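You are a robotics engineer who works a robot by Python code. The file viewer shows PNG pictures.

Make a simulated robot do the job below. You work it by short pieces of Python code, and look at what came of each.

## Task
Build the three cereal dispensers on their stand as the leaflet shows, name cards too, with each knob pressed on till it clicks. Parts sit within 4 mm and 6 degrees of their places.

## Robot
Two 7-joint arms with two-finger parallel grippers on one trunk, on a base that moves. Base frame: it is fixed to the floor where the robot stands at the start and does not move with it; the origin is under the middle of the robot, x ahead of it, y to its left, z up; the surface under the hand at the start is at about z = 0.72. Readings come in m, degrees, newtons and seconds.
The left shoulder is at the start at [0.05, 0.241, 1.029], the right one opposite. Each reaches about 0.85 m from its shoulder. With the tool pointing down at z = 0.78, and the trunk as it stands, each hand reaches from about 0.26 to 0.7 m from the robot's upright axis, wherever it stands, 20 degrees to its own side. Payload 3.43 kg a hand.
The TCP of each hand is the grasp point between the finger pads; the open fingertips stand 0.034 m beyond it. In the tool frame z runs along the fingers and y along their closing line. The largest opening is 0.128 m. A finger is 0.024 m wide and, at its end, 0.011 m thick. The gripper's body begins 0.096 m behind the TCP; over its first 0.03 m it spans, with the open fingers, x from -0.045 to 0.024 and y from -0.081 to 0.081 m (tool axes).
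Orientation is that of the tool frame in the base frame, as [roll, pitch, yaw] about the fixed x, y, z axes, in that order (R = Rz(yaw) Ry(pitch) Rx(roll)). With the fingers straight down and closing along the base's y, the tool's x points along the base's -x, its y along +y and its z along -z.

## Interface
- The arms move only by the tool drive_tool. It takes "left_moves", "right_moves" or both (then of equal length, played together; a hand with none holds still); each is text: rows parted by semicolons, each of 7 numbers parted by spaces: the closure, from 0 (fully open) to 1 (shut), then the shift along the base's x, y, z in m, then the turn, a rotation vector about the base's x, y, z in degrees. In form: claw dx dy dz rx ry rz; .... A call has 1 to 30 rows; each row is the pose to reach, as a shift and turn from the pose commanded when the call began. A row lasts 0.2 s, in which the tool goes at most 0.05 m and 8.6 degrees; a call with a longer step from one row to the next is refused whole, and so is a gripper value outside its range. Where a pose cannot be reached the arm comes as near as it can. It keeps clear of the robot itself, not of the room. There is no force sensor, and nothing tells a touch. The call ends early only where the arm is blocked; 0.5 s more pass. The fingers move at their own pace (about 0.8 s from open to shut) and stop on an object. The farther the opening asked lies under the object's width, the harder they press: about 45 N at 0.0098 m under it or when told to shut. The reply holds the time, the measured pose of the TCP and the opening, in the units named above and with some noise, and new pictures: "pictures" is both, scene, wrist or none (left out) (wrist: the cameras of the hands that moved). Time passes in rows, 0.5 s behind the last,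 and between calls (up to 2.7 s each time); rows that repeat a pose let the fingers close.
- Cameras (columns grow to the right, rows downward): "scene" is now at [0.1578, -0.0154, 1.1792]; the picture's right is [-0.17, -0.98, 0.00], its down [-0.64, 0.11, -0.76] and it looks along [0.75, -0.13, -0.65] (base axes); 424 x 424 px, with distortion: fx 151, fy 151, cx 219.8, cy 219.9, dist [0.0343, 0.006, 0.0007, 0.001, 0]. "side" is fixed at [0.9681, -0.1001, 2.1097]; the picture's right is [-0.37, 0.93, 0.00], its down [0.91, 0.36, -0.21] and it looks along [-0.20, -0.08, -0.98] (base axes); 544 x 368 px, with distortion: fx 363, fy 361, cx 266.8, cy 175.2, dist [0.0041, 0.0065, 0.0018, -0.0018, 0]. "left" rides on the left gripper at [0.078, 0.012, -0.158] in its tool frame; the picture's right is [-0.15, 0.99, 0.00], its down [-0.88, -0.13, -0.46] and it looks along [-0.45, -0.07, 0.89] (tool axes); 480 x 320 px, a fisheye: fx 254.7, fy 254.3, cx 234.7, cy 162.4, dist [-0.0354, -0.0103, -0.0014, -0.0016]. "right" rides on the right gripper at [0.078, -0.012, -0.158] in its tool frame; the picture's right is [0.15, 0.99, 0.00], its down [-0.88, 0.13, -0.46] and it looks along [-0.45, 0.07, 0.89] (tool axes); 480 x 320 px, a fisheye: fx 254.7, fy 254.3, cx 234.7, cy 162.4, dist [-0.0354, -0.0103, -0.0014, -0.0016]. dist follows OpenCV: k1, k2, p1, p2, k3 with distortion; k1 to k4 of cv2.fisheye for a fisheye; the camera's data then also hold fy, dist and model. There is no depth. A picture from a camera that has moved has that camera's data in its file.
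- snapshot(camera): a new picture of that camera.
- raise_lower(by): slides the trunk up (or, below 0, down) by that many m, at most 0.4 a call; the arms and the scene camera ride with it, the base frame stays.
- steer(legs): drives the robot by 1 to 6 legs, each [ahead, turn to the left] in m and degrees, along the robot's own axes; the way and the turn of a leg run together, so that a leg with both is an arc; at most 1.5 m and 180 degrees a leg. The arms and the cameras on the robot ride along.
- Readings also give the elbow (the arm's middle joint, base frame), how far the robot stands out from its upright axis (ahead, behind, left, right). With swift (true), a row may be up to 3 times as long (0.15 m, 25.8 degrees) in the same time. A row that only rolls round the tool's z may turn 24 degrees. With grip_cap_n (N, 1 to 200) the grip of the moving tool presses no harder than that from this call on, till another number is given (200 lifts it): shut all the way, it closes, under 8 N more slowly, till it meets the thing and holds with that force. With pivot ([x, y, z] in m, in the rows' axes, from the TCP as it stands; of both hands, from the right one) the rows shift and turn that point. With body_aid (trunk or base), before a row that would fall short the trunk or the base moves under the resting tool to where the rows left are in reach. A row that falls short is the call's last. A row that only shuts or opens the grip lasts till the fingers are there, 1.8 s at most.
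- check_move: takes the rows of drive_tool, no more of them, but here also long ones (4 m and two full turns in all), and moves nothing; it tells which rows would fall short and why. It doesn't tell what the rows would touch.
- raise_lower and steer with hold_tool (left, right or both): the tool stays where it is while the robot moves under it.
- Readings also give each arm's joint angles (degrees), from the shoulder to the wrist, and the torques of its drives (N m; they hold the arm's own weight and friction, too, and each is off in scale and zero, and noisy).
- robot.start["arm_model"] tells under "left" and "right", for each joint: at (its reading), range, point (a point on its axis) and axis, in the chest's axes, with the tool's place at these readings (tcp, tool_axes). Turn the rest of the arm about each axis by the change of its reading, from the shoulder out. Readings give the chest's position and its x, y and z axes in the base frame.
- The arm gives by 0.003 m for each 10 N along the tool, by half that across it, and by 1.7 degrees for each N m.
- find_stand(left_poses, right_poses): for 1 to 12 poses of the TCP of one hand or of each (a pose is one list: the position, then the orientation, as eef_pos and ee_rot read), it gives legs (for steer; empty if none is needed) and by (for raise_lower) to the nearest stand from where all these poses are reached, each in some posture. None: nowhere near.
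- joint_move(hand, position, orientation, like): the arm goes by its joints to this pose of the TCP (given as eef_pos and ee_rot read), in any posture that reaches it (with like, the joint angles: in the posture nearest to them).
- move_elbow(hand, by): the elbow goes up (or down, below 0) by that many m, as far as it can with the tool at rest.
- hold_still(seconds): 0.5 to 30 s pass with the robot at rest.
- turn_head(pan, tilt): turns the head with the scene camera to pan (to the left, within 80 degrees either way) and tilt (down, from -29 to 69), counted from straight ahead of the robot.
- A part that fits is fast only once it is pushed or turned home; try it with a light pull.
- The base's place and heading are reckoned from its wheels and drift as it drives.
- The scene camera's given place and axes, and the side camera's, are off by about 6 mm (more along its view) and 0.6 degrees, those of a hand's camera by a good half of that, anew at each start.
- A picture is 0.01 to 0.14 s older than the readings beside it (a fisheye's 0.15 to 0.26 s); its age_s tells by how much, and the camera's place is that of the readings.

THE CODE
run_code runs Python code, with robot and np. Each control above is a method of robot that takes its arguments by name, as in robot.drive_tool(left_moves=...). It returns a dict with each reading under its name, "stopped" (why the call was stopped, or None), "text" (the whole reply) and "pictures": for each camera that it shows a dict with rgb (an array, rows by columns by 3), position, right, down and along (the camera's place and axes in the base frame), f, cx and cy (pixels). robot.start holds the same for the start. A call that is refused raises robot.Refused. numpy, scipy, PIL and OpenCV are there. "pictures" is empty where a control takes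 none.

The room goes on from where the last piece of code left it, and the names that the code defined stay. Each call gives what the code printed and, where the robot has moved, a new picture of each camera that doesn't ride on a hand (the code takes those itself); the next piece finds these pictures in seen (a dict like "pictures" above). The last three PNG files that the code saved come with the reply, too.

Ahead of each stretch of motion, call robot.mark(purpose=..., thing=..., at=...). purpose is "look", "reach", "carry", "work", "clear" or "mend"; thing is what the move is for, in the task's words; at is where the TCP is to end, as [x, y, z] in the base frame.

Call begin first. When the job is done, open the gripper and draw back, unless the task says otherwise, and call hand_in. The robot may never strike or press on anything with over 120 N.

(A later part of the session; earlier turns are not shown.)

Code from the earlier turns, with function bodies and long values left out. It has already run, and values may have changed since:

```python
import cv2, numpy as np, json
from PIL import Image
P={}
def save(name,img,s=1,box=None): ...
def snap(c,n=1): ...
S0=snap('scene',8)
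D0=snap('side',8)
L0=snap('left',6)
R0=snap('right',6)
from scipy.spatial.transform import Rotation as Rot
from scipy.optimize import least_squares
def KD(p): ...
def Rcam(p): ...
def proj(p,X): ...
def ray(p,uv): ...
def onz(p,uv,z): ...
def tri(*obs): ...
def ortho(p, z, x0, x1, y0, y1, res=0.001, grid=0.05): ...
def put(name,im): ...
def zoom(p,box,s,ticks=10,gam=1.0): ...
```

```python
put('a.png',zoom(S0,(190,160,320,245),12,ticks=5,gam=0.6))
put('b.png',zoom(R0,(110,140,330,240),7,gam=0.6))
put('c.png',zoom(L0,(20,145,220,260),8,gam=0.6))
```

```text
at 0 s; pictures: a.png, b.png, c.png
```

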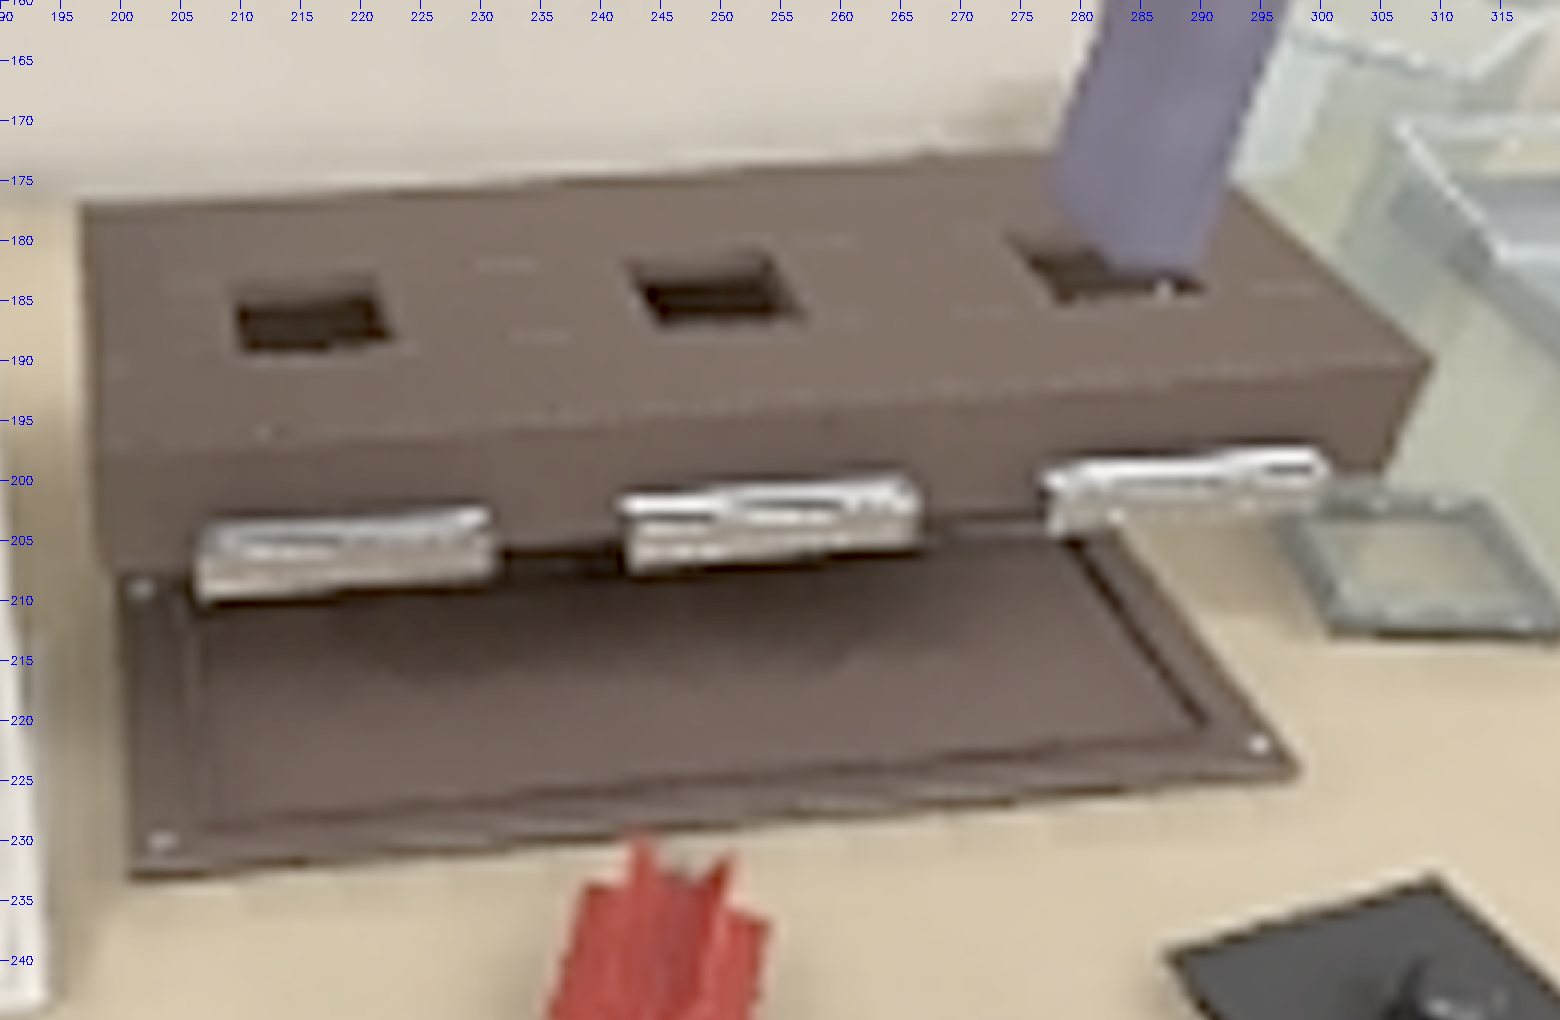

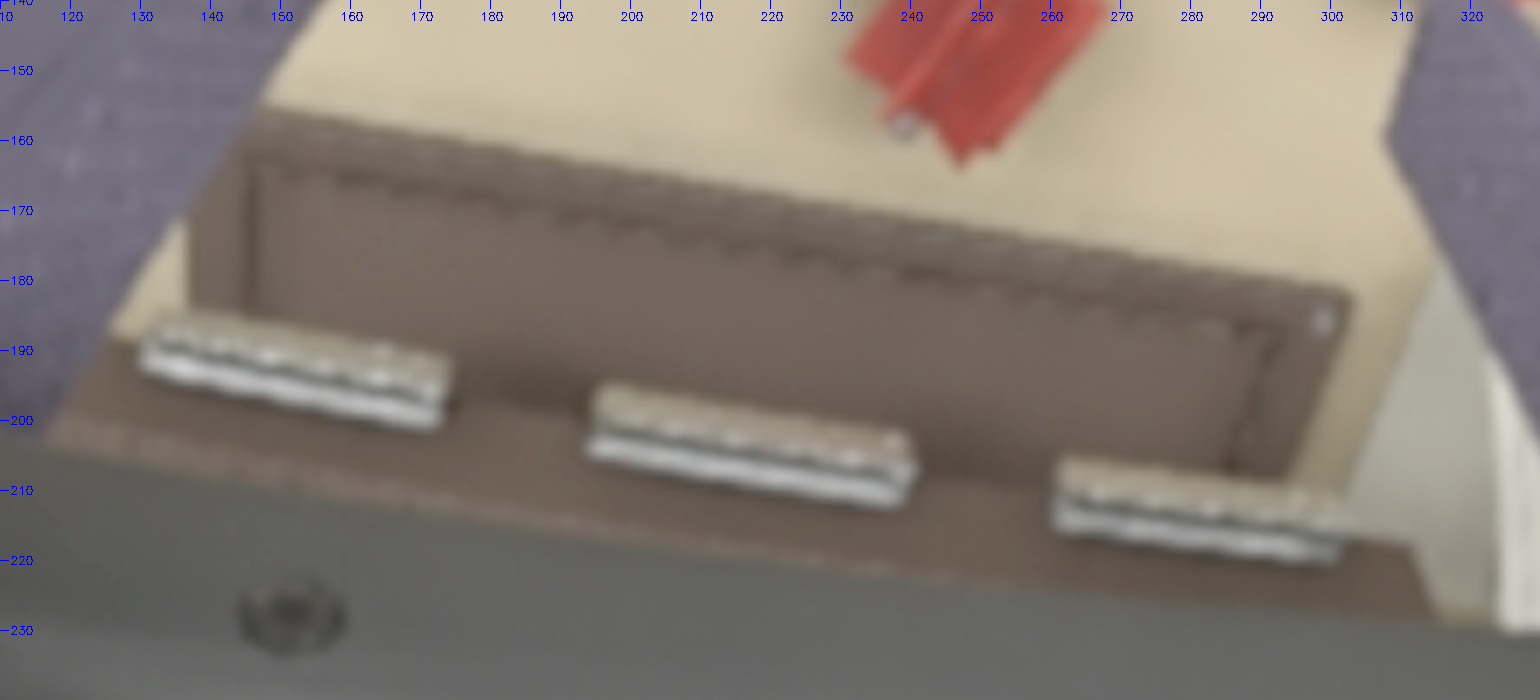

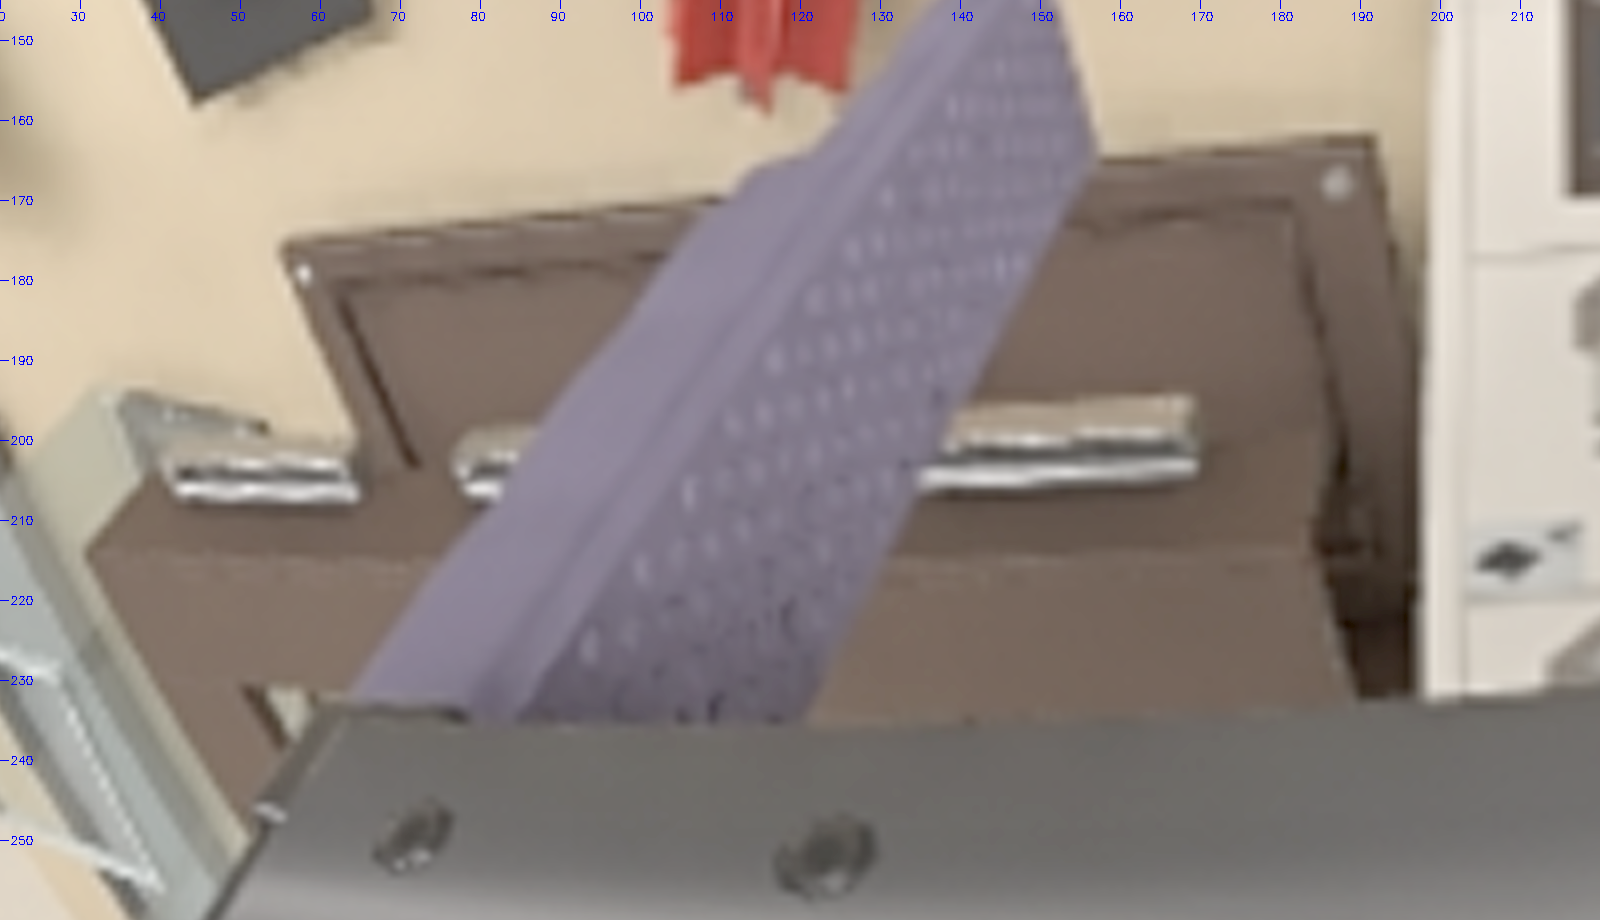

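```python
put('a.png',zoom(S0,(280,145,424,275),11,ticks=5,gam=0.8))
put('b.png',zoom(R0,(0,70,190,220),8,gam=0.8))
put('c.png',zoom(L0,(290,50,410,170),10,gam=0.8))
```

```text
at 0 s; pictures: a.png, b.png, c.png
```

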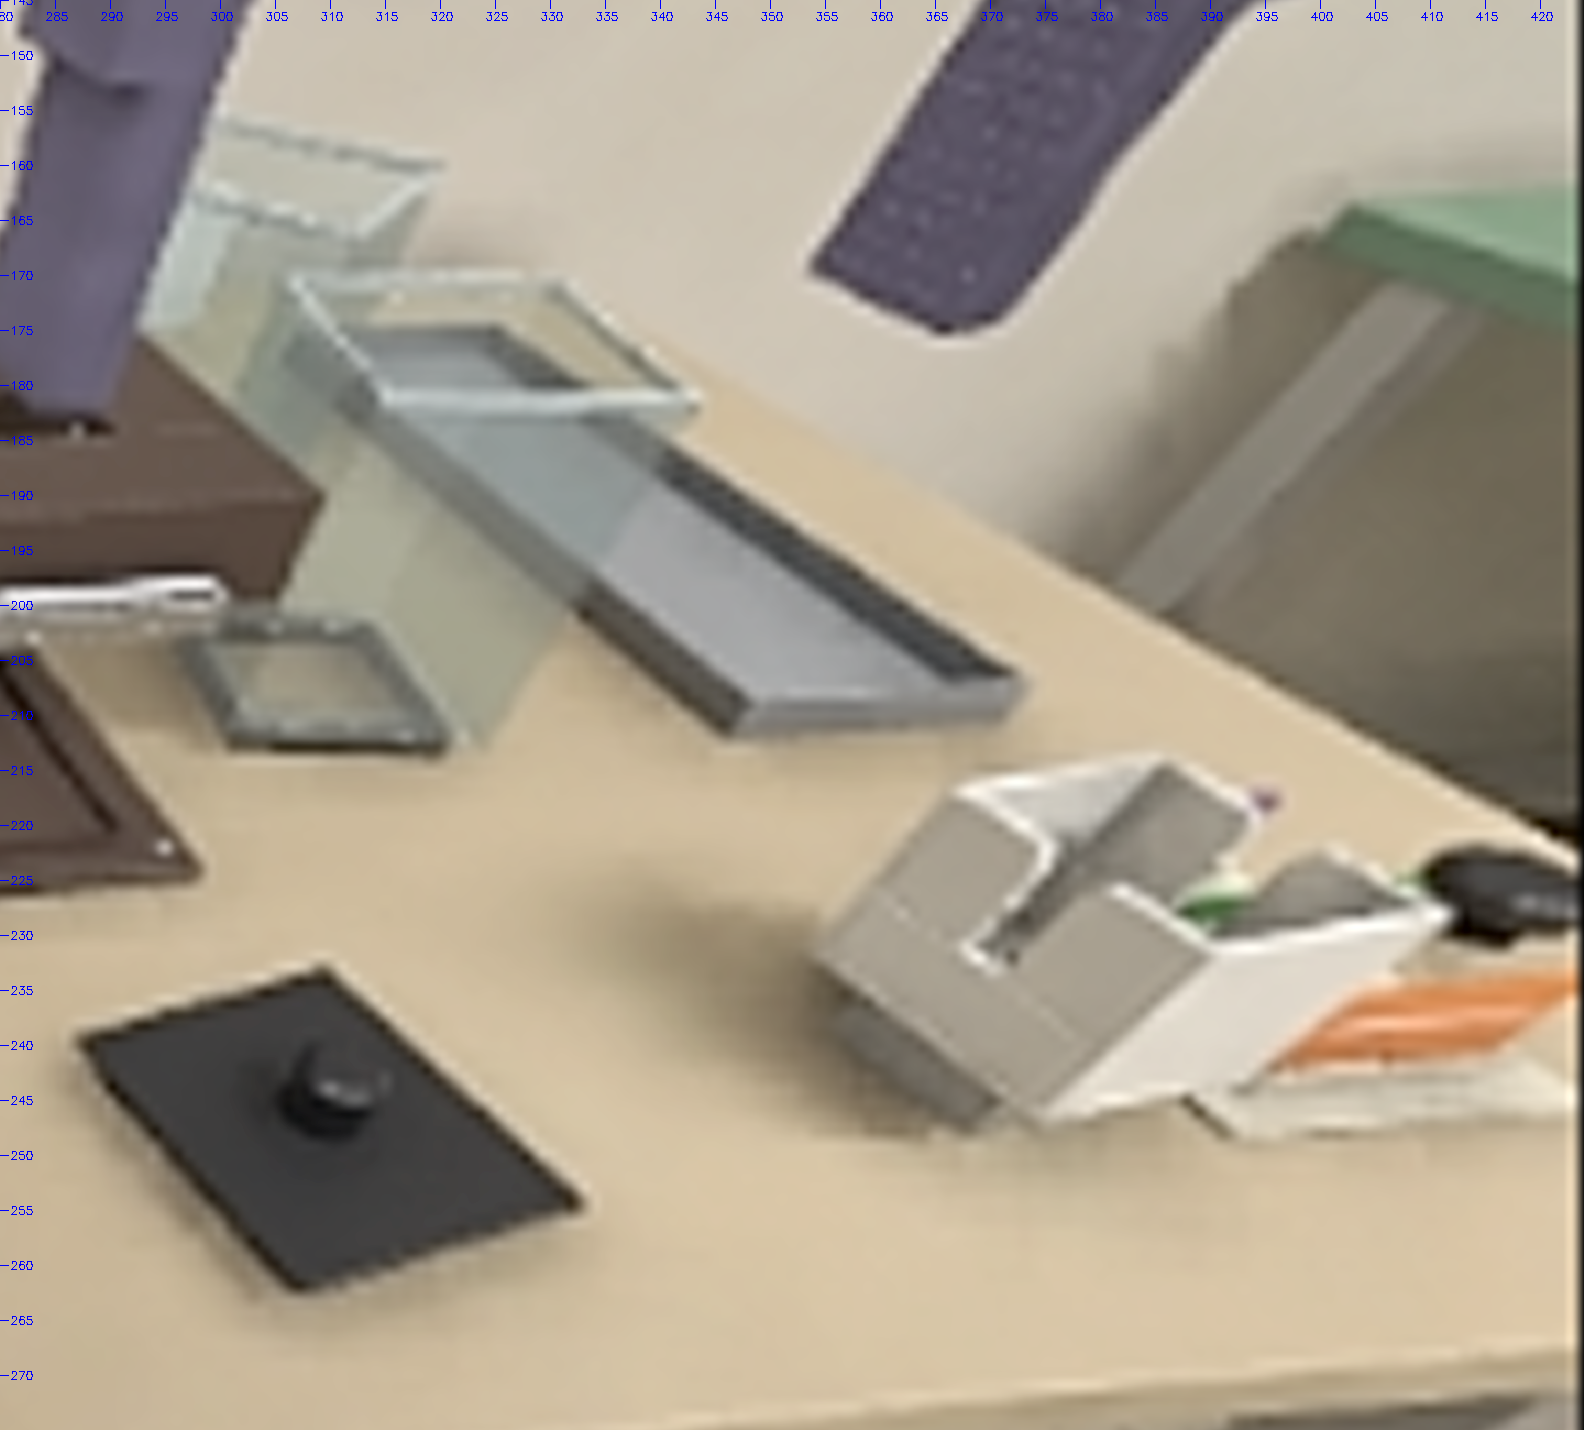

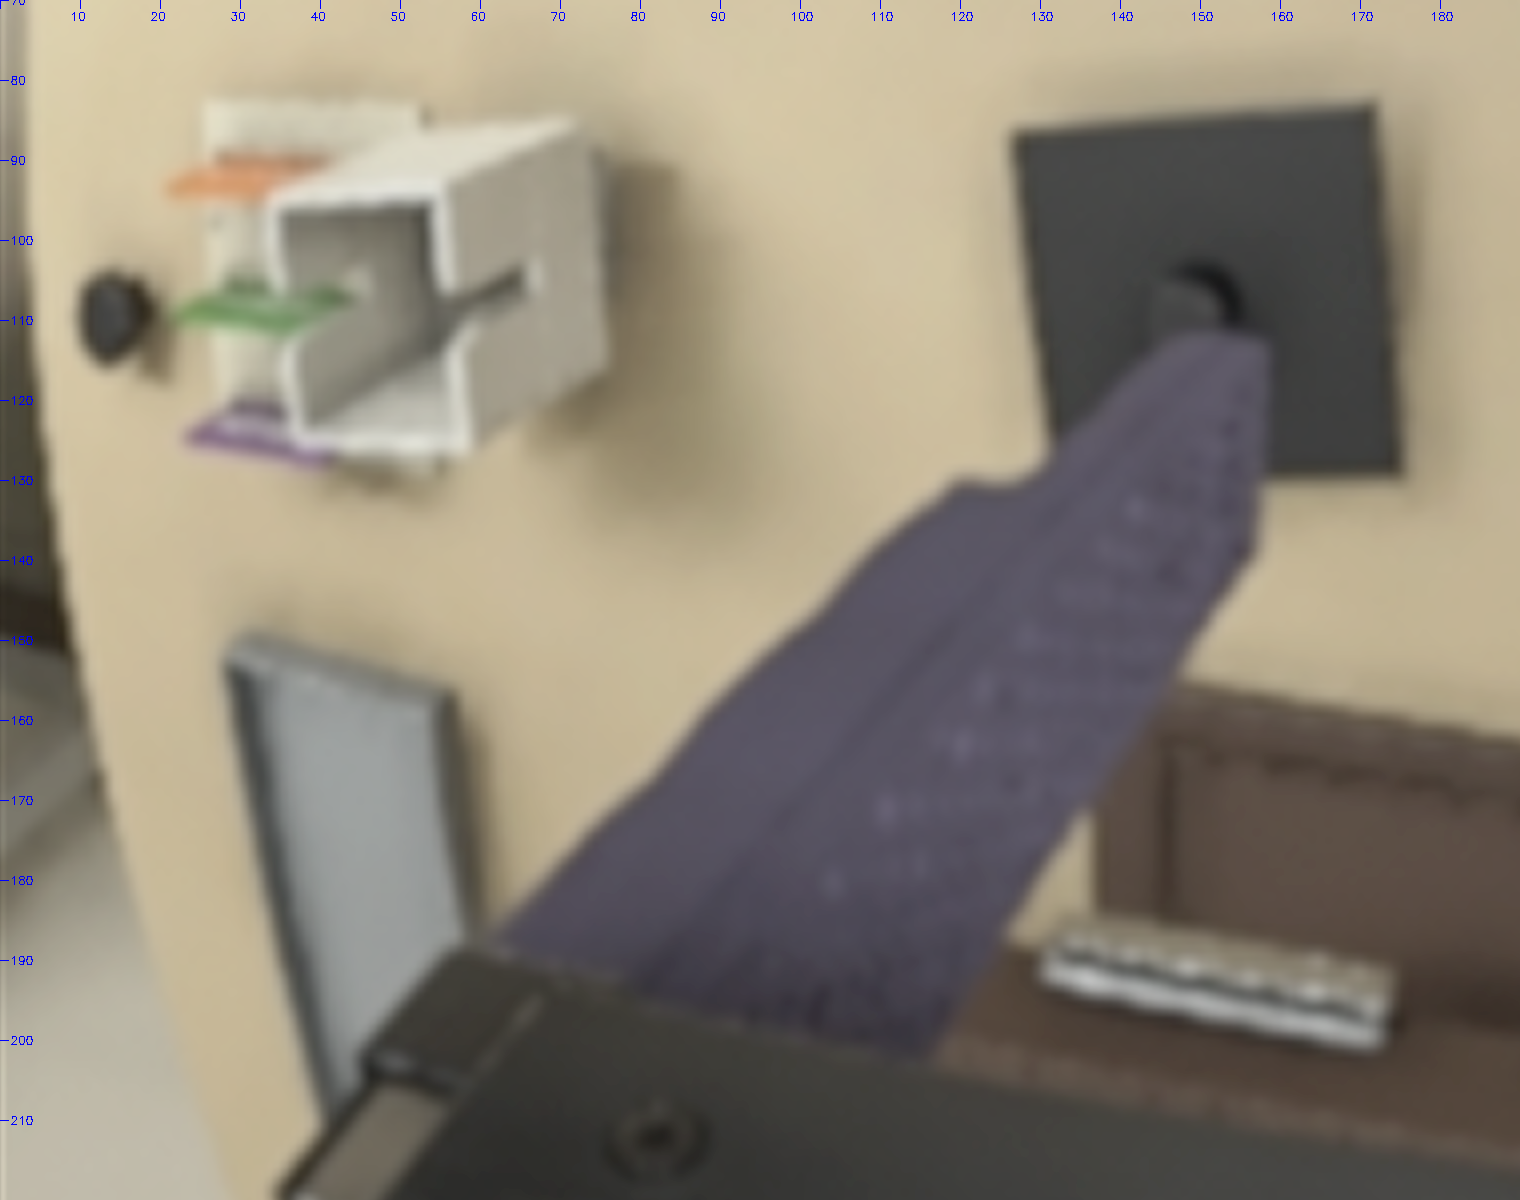

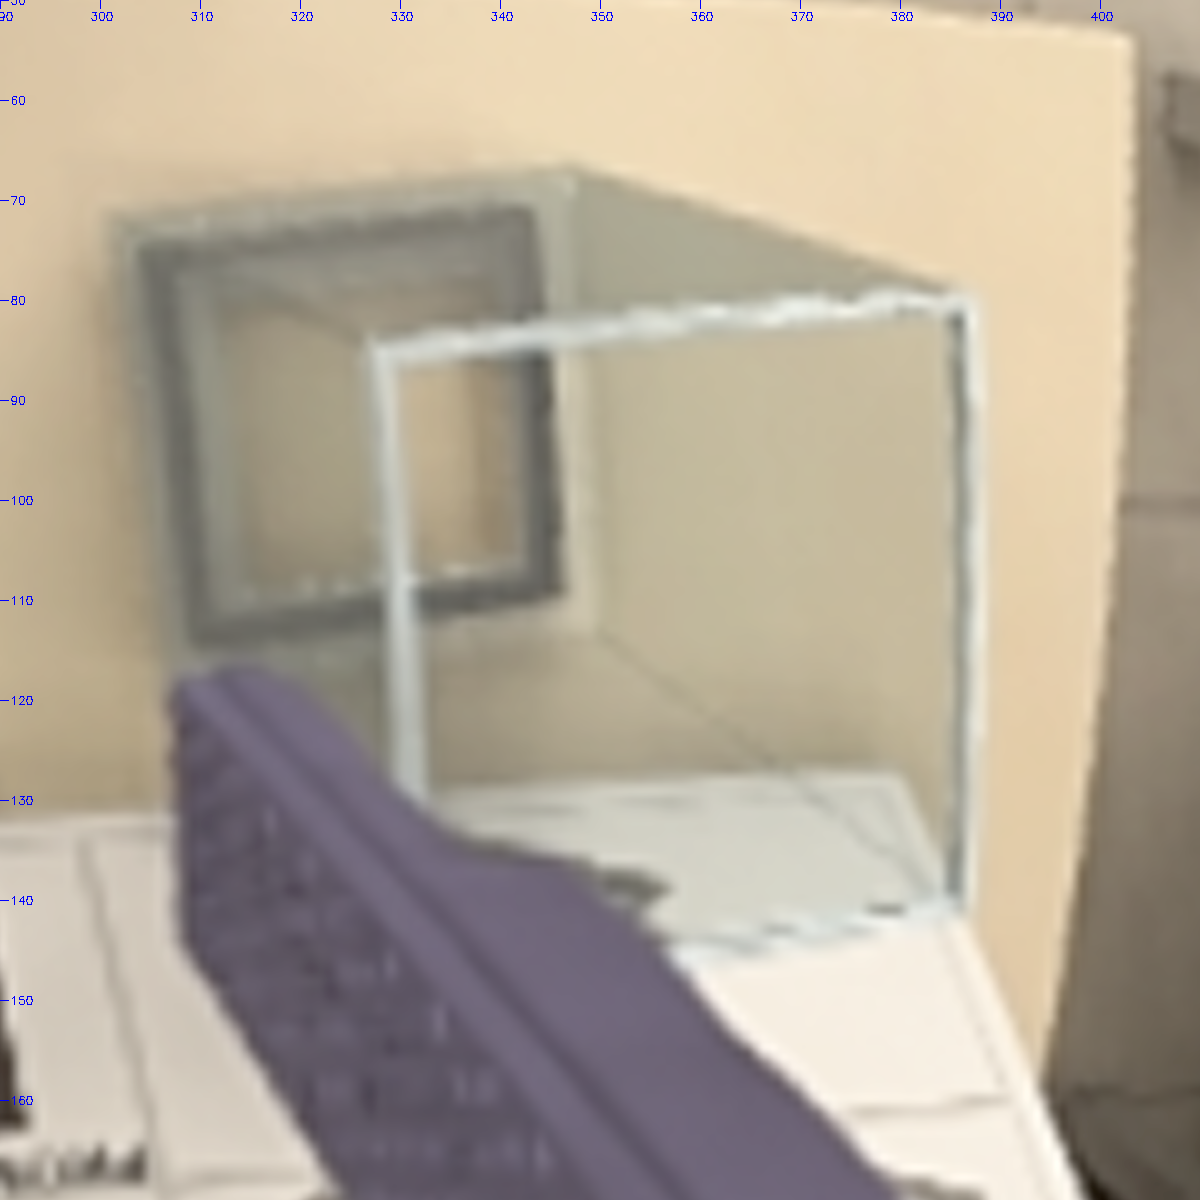

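```python
put('a.png',zoom(S0,(20,210,270,305),6.4,ticks=10,gam=0.8))
put('b.png',zoom(R0,(220,100,470,215),6.4,gam=0.8))
put('c.png',zoom(L0,(20,65,220,170),8,gam=0.8))
```

```text
at 0 s; pictures: a.png, b.png, c.png
```

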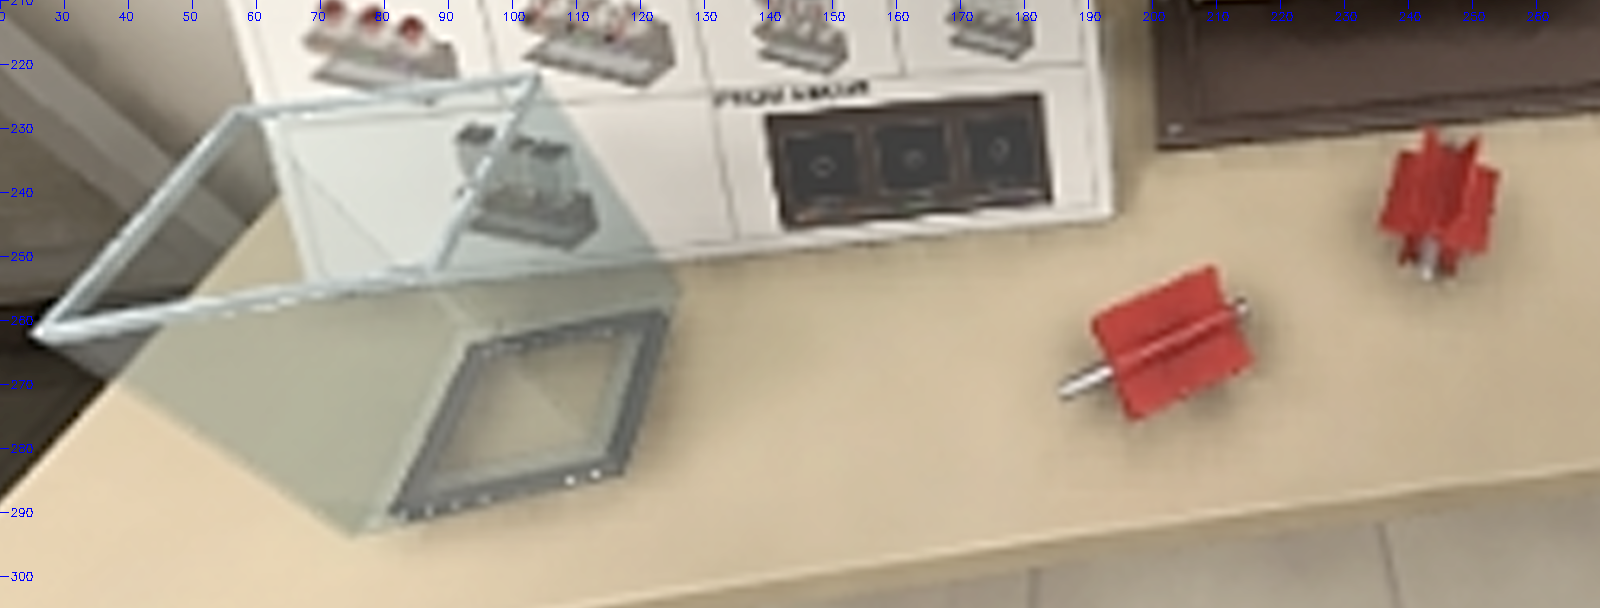

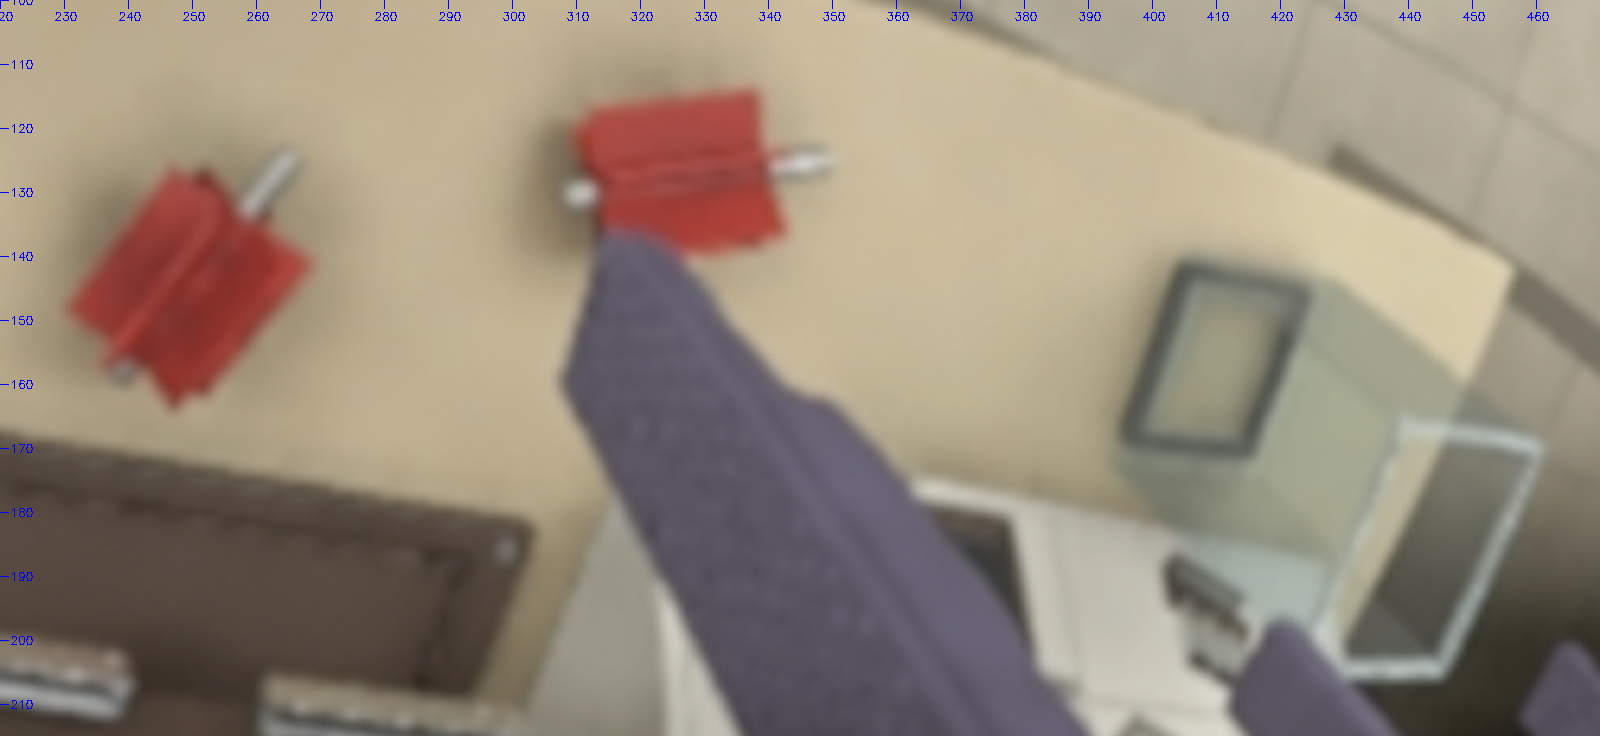

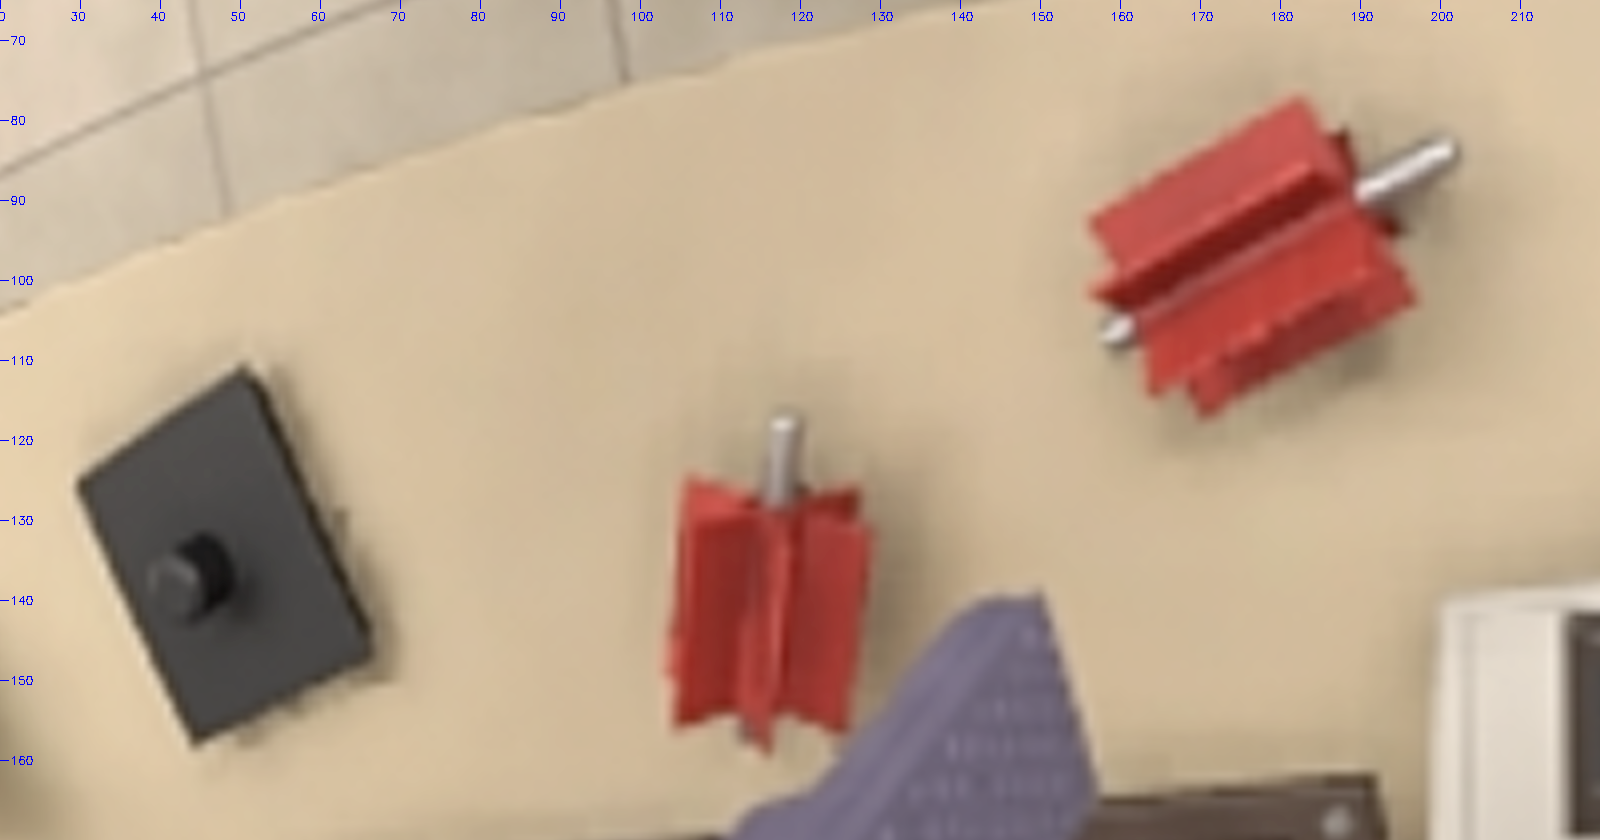

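```python
PIC={'S0':S0,'D0':D0,'L0':L0,'R0':R0}
CAM={'S0':'scene','D0':'side','L0':'left','R0':'right'}
OBS={
'scrL':dict(S0=(203.4,230.0),R0=(298.9,185.5),L0=(187.1,168.0)),
'scrR':dict(S0=(294.9,222.0),L0=(58.1,179.1)),
'stFR':dict(S0=(309.5,190.0),L0=(30.8,214.0),D0=(216.4,122.8)),
'stFL':dict(S0=(197.8,197.7),L0=(184.0,213.6),D0=(324.3,168.7)),
'stBL':dict(S0=(196.4,176.8),D0=(305.3,210.3)),
'lA1':dict(S0=(286.7,239.5),R0=(175.6,129.6),L0=(66.3,146),D0=(253.2,121.7)),
'lA2':dict(S0=(309.6,232.8),L0=(44.3,158.3),D0=(227.6,116.0)),
'lA3':dict(S0=(333.2,254.4),R0=(126.4,86.4),L0=(29.6,125.3),D0=(234.2,92.6)),
'lA4':dict(S0=(307,262),R0=(172,83.2),L0=(50.5,110.6),D0=(259.5,98.3)),
'gL1':dict(S0=(87.5,252.3),L0=(326.8,84.2),R0=(438.7,165.2),D0=(411.0,143.5)),
'gL2':dict(S0=(24.5,262.3),L0=(387.8,79.0),R0=(461.5,168.8),D0=(441,152.5)),
'gL3':dict(S0=(56.5,226.8),L0=(386.8,142),R0=(445.6,206.2),D0=(433.8,180.5)),
'gL4':dict(S0=(104.3,221.0),D0=(404.3,171.5)),
'tabNL':dict(L0=(403.3,53.3),R0=(456.8,141.8),D0=(463.3,172.6)),
'tabNR':dict(R0=(4,60),D0=(139,38.7)),
'trNL':dict(S0=(348.0,209.3),R0=(54.3,158.5),D0=(159,117.3)),
'trNR':dict(S0=(373.5,206.5),R0=(28,152.3),D0=(132.3,105.2)),
'trFR':dict(S0=(325.5,174.6),D0=(85,182)),
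'hA1':dict(S0=(390,231.3),R0=(56,94),D0=(200,70.5)),
'hA2':dict(S0=(412,228),R0=(33.6,95.2),D0=(181.5,64.6)),
'hA3':dict(S0=(385,213.5),R0=(36.5,125.3),D0=(175.5,80.7)),
'hA4':dict(S0=(366.5,217),R0=(58.8,127),D0=(193.7,86.3)),
'w1L':dict(S0=(185.8,271.3),R0=(349.8,125.2),L0=(201.8,83.4),D0=(350.2,136.8)),
'w1S':dict(S0=(215.3,257.8),R0=(308.3,130.5),L0=(157.8,107.2),D0=(324.8,135.2)),
'w2L':dict(S0=(243.2,252.5),R0=(265.3,124.2),L0=(118.2,117.3),D0=(302.0,127.8)),
'lfTL':dict(S0=(41,162.8),D0=(455.5,240.3)),
'lfTR':dict(S0=(186.3,160.3),D0=(328.7,184.8)),
'lfBR':dict(S0=(193.8,243.8),D0=(332,163.3),L0=(200.3,140)),
'gM1':dict(S0=(305.5,170),D0=(180,151)),
'gM2':dict(S0=(330.3,170.3),D0=(156.8,134.8)),
'gM3':dict(S0=(344,181.5),D0=(175.3,112.3)),
'gM4':dict(S0=(314.5,181.7),D0=(198,129)),
'gF1':dict(S0=(320.5,160),D0=(131.5,161)),
'gF2':dict(S0=(312.5,166.5),D0=(161,153.5)),
'kn1':dict(S0=(417,224.5),R0=(13.2,109.7),D0=(136.3,73.3)),
}
CORR={c:np.zeros(6) for c in ['scene','side','left','right']}
def corr(p,c):
    R=Rcam(p); q=dict(p)
    q['position']=p['position']+R.T@c[:3]
    R2=Rot.from_rotvec(c[3:]).as_matrix()@R
    q['right'],q['down'],q['along']=R2
    return q
def BA(OBS,verbose=True):
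    names=list(OBS); cams=list(CORR)
    X0=np.array([tri(*[(PIC[k],uv) for k,uv in OBS[n].items()])[0] for n in names])
    def res(v):
        cc={c:v[6*i:6*i+6] for i,c in enumerate(cams)}; X=v[24:].reshape(-1,3)
        r=[]
        for k in PIC:
            idx=[i for i,n in enumerate(names) if k in OBS[n]]
            if not idx: continue
            q=corr(PIC[k],cc[CAM[k]])
            r.append(((proj(q,X[idx])-np.array([OBS[names[i]][k] for i in idx]))/0.4).ravel())
        for c in cams:
            s=1 if c in('scene','side') else 0.55
            r.append(cc[c]/(s*np.array([.0035,.0035,.006,.006,.006,.006])))
        return np.concatenate(r)
    v0=np.concatenate([np.zeros(24),X0.ravel()])
    s=least_squares(res,v0,loss='soft_l1',x_scale=0.01)
    for i,c in enumerate(cams): CORR[c]=s.x[6*i:6*i+6]
    X=dict(zip(names,s.x[24:].reshape(-1,3)))
    if verbose:
        for c in cams: print(c,(CORR[c][:3]*1000).round(1),np.degrees(CORR[c][3:]).round(2))
        for n in names: print(n,X[n],{k:(proj(corr(PIC[k],CORR[CAM[k]]),X[n])[0]-uv).round(1).tolist() for k,uv in OBS[n].items()})
    return X
X=BA(OBS)
```

```text
scene [ 7.9 -0.1  8.5] [ 0.91 -0.31  0.19]
side [-2.3 -1.4  0.8] [-0.17  0.04 -0.12]
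left [ 1.6 -1.3 -0.5] [-0.03 -0.13 -0.02]
right [ 0.3  1.2 -0.7] [0.16 0.07 0.05]
scrL [ 0.6033 -0.0389  0.7319] {'S0': [0.4, 0.2], 'R0': [0.1, 0.7], 'L0': [0.0, -0.2]}
scrR [ 0.5844 -0.4306  0.7345] {'S0': [0.0, -0.0], 'L0': [0.0, -0.0]}
stFR [ 0.5995 -0.4438  0.8806] {'S0': [-0.1, -0.1], 'L0': [0.0, -0.0], 'D0': [-0.1, -0.1]}
stFL [ 0.619  -0.0257  0.8795] {'S0': [-0.9, 0.2], 'L0': [-0.6, 0.0], 'D0': [0.2, 0.3]}
stBL [ 0.7799 -0.0368  0.8816] {'S0': [0.7, -0.0], 'D0': [0.3, 0.1]}
lA1 [ 0.4975 -0.3473  0.7345] {'S0': [0.4, -0.0], 'R0': [0.0, -0.3], 'L0': [0.2, 0.6], 'D0': [0.3, 0.1]}
lA2 [ 0.5143 -0.4519  0.7358] {'S0': [0.2, 0.0], 'L0': [-0.1, 0.0], 'D0': [0.2, 0.4]}
lA3 [ 0.4098 -0.4674  0.7347] {'S0': [-0.0, -0.1], 'R0': [-0.0, 0.0], 'L0': [-0.2, -0.3], 'D0': [0.0, 0.3]}
lA4 [ 0.3949 -0.3622  0.7355] {'S0': [0.4, 0.1], 'R0': [0.2, -0.0], 'L0': [0.0, 0.2], 'D0': [-0.0, 0.2]}
gL1 [0.4222 0.2262 0.8887] {'S0': [0.5, 0.1], 'L0': [0.1, -0.0], 'R0': [0.5, 0.1], 'D0': [0.1, 0.0]}
gL2 [0.4168 0.3316 0.891 ] {'S0': [-0.0, 0.1], 'L0': [-0.0, -0.1], 'R0': [0.0, 0.4], 'D0': [-0.1, 0.1]}
gL3 [0.5231 0.3357 0.8918] {'S0': [-0.0, -0.4], 'L0': [0.1, 0.0], 'R0': [-0.2, -0.7], 'D0': [0.0, 0.1]}
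gL4 [0.5291 0.2322 0.8892] {'S0': [-0.2, 0.0], 'D0': [-0.3, 0.0]}
tabNL [0.3858 0.4971 0.72  ] {'L0': [-0.1, 0.2], 'R0': [-0.1, -0.1], 'D0': [0.2, -0.2]}
tabNR [ 0.3232 -0.9432  0.7249] {'R0': [-0.1, -0.1], 'D0': [0.0, 0.1]}
trNL [ 0.6185 -0.7069  0.7407] {'S0': [-0.1, 0.0], 'R0': [0.3, 0.1], 'D0': [-0.3, -0.6]}
trNR [ 0.6126 -0.8256  0.744 ] {'S0': [-0.2, 0.3], 'R0': [-0.2, 0.2], 'D0': [0.0, -0.2]}
trFR [ 0.9641 -0.8555  0.7406] {'S0': [-0.4, 0.0], 'D0': [-0.1, -0.2]}
hA1 [ 0.4089 -0.6019  0.8275] {'S0': [-0.3, -0.1], 'R0': [-0.3, -0.2], 'D0': [0.1, -0.0]}
hA2 [ 0.4117 -0.6792  0.8267] {'S0': [-0.3, -0.1], 'R0': [-0.4, -0.3], 'D0': [0.0, -0.0]}
hA3 [ 0.4839 -0.6718  0.8284] {'S0': [0.6, -0.0], 'R0': [0.9, 0.1], 'D0': [-0.1, 0.1]}
hA4 [ 0.481  -0.5966  0.8302] {'S0': [0.1, -1.1], 'R0': [0.2, -0.3], 'D0': [-0.1, 0.2]}
w1L [0.4206 0.0329 0.7498] {'S0': [-0.1, -0.2], 'R0': [-0.2, -0.2], 'L0': [0.1, 0.0], 'D0': [0.1, -0.2]}
w1S [ 0.451  -0.063   0.7514] {'S0': [-0.1, -0.1], 'R0': [-0.1, -0.0], 'L0': [0.2, 0.0], 'D0': [-0.0, -0.4]}
w2L [ 0.454  -0.1581  0.7506] {'S0': [-0.3, 0.5], 'R0': [-0.1, 0.4], 'L0': [-0.0, -0.0], 'D0': [-0.2, -0.6]}
lfTL [0.7138 0.4142 0.9851] {'S0': [-0.0, 0.0], 'D0': [-0.1, 0.0]}
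lfTR [ 0.6924 -0.0036  0.9842] {'S0': [-0.4, 0.0], 'D0': [-0.3, -0.1]}
lfBR [0.5432 0.0039 0.7275] {'S0': [0.3, -0.3], 'D0': [0.1, 0.1], 'L0': [0.1, -0.2]}
gM1 [ 0.7455 -0.5175  0.8901] {'S0': [-0.0, 0.0], 'D0': [-0.0, -0.0]}
gM2 [ 0.721  -0.6181  0.8904] {'S0': [-0.0, 0.0], 'D0': [-0.0, -0.0]}
gM3 [ 0.6189 -0.594   0.8905] {'S0': [-0.3, 0.0], 'D0': [-0.1, -0.3]}
gM4 [ 0.6465 -0.494   0.8856] {'S0': [-0.1, 0.0], 'D0': [-0.1, -0.1]}
gF1 [ 0.84   -0.6583  0.8901] {'S0': [0.0, -0.0], 'D0': [0.0, 0.0]}
gF2 [ 0.7782 -0.5752  0.8884] {'S0': [0.2, -0.0], 'D0': [0.1, 0.2]}
kn1 [ 0.4809 -0.8712  0.7443] {'S0': [0.4, 0.6], 'R0': [0.0, 0.8], 'D0': [0.1, 0.2]}
at 0 s; pictures: none, as the robot has not moved
```

```python
def C(k): return corr(PIC[k],CORR[CAM[k]])
Sc,Dc,Lc,Rc=C('S0'),C('D0'),C('L0'),C('R0')
yaw=np.arctan2(*(X['stFR']-X['stFL'])[[0,1]]*[1,-1]); print(np.degrees(yaw))
yaw=np.radians(-2.7)
U=np.array([np.cos(yaw),np.sin(yaw),0]);V=np.array([-np.sin(yaw),np.cos(yaw),0]);Z=np.array([0,0,1.])
O=(X['stFR']+X['stFL'])/2; O[2]=0
def st(p): p=np.array(p)-O; return np.stack([p@U,p@V,p@Z],-1).round(4)
def onplane(p,uv,P0,n):
    d=ray(p,uv); t=((np.array(P0)-p['position'])@n)/(d@n); o=p['position']+d*t[:,None]
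    return o[0] if len(o)==1 else o
print('holes D',st(onz(Dc,[(222.8,139.7),(236,144.8),(229.7,157),(216,151.8),(256.8,154.8),(270.7,160),(264.7,172.8),(251,166.8),(291.8,169.3),(305.8,175.3),(300.3,188),(286.3,182.2)],0.88)))
print('holes S',st(onz(Sc,[(209,183.3),(221.3,182.6),(223.2,188.5),(209.7,189.4),(241.8,181.5),(254,181),(257.3,186.6),(244.6,187.3)],0.88)))
print('fascia bottom',st(onplane(Sc,[(198.7,207.8),(305,199.5)],O,U)),st(onplane(Rc,[(312,218),(126,188.5)],O,U)))
print('base corners',st(onz(Sc,[(200.5,233.3),(298.2,224.8)],0.721)),st(onz(Lc,[(192,162),(55,175)],0.721)))
print('rim inner',st(onz(Sc,[(206.5,228.5),(290.5,220.8),(279,205)],0.735)),st(onz(Lc,[(182,170.5),(62,181.5)],0.735)),st(onz(Rc,[(145.5,162.5),(292,187)],0.735)))
print('screw back',st(onz(Sc,[(201.8,209)],0.733)),st(X['scrL']),st(X['scrR']))
print('holder',[st(tri((Sc,a),(Rc,b))[0]) for a,b in [((206.5,210),(302,210)),((231,208),(261.5,205)),((242.5,207.7),(239.5,201.5)),((266.5,205.3),(195,194.5)),((207,203.3),(301.5,220.5)),((230.3,202),(260.5,215.5)),((242,201),(239,212.5)),((265.5,199.5),(193.5,205))]])
for n,uv,z in [('trFL',(111.5,195.8),0.741),('knB',(160.3,232.8),0.745),('knC',(236.7,207),0.745),('w3L',(274,256.5),.75),('w3S',(259.5,232.8),.75),('lidB',(197.5,210),0.755),('lidC',(331.7,248.3),0.755)]:
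    print(n,onz(Dc,uv,z))
print('hB',onz(Dc,[(116.3,199),(137,202.5),(131.7,223.5),(111,219.8)],0.827))
print('hC',onz(Dc,[(302.5,284.3),(326.5,288.3),(324,312.8),(300,309.5)],0.827))
print('cards',onz(Dc,[(157.3,64.8),(175.7,72.7),(152,73.8),(170.5,81.7),(146.7,83.5),(165.5,91.5)],0.765))
print('rack',onz(Dc,[(144,89.3),(169,100.7)],0.725),onz(Rc,[(25.5,82.5),(52.5,83),(55.5,129)],0.725))
print('wall',onz(Dc,[(45,198),(399,363)],0.72))
```

```text
-2.6670977826529096
holes D [[ 0.0483 -0.1604  0.88  ]
 [ 0.0463 -0.1096  0.88  ]
 [ 0.096  -0.1106  0.88  ]
 [ 0.0986 -0.1627  0.88  ]
 [ 0.0497 -0.0272  0.88  ]
 [ 0.0471  0.0251  0.88  ]
 [ 0.0978  0.0249  0.88  ]
 [ 0.0978 -0.0275  0.88  ]
 [ 0.0477  0.1058  0.88  ]
 [ 0.0475  0.1587  0.88  ]
 [ 0.0967  0.1589  0.88  ]
 [ 0.0978  0.1068  0.88  ]]
holes S [[ 0.1003  0.1592  0.88  ]
 [ 0.1003  0.1091  0.88  ]
 [ 0.0526  0.1082  0.88  ]
 [ 0.052   0.1602  0.88  ]
 [ 0.0995  0.024   0.88  ]
 [ 0.0975 -0.027   0.88  ]
 [ 0.0508 -0.0261  0.88  ]
 [ 0.0516  0.0244  0.88  ]]
fascia bottom [[-0.      0.2069  0.8359]
 [ 0.     -0.2093  0.8382]] [[-0.      0.2092  0.8361]
 [-0.     -0.1955  0.8395]]
base corners [[-0.0207  0.2099  0.721 ]
 [-0.0212 -0.2133  0.721 ]] [[-0.0232  0.2065  0.721 ]
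 [-0.0227 -0.2176  0.721 ]]
rim inner [[-0.01    0.1839  0.735 ]
 [-0.0068 -0.1812  0.735 ]
 [ 0.1109 -0.181   0.735 ]] [[-0.011   0.183   0.735 ]
 [-0.0072 -0.184   0.735 ]] [[-0.0097 -0.1841  0.735 ]
 [-0.0117  0.1771  0.735 ]]
screw back [0.1274 0.1978 0.733 ] [-0.0152  0.1954  0.7319] [-0.0156 -0.1967  0.7345]
holder [array([-0.0173,  0.1787,  0.8357]), array([-0.017 ,  0.0883,  0.8367]), array([-0.0134,  0.0432,  0.8312]), array([-0.0161, -0.0483,  0.8363]), array([-0.0076,  0.1755,  0.8589]), array([-0.0019,  0.0888,  0.8529]), array([-0.0018,  0.0444,  0.8535]), array([-0.0004, -0.0473,  0.8515])]
trFL [ 0.976  -0.7359  0.741 ]
knB [ 1.0351 -0.5025  0.745 ]
knC [ 0.8422 -0.276   0.745 ]
w3L [ 0.9612 -0.0786  0.75  ]
w3S [ 0.9008 -0.1598  0.75  ]
lidB [ 0.9072 -0.4066  0.755 ]
lidC [0.8565 0.1069 0.755 ]
hB [[ 0.9796 -0.675   0.827 ]
 [ 0.9642 -0.6011  0.827 ]
 [ 1.0381 -0.5854  0.827 ]
 [ 1.0528 -0.6587  0.827 ]]
hC [[1.012  0.0433 0.827 ]
 [0.9944 0.1233 0.827 ]
 [1.0713 0.1417 0.827 ]
 [1.0909 0.0637 0.827 ]]
cards [[ 0.422  -0.798   0.765 ]
 [ 0.4268 -0.7138  0.765 ]
 [ 0.4664 -0.8007  0.765 ]
 [ 0.4708 -0.7166  0.765 ]
 [ 0.513  -0.802   0.765 ]
 [ 0.5171 -0.7172  0.765 ]]
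rack [[ 0.5272 -0.8218  0.725 ]
 [ 0.5357 -0.7048  0.725 ]] [[ 0.4024 -0.8177  0.725 ]
 [ 0.4071 -0.6988  0.725 ]
 [ 0.535  -0.6991  0.725 ]]
wall [[ 1.0766 -0.9787  0.72  ]
 [ 1.1398  0.4622  0.72  ]]
at 0 s; pictures: none, as the robot has not moved
```

```python
put('a.png',zoom(D0,(250,0,544,170),5.4,ticks=10,gam=0.7))
put('b.png',ortho(Dc,0.0,-0.6,1.8,-2.0,1.6,0.0025,0.2))
put('c.png',zoom(S0,(0,0,424,424),3.2,ticks=20,gam=0.7))
```

```text
at 0 s; pictures: a.png, b.png, c.png
```

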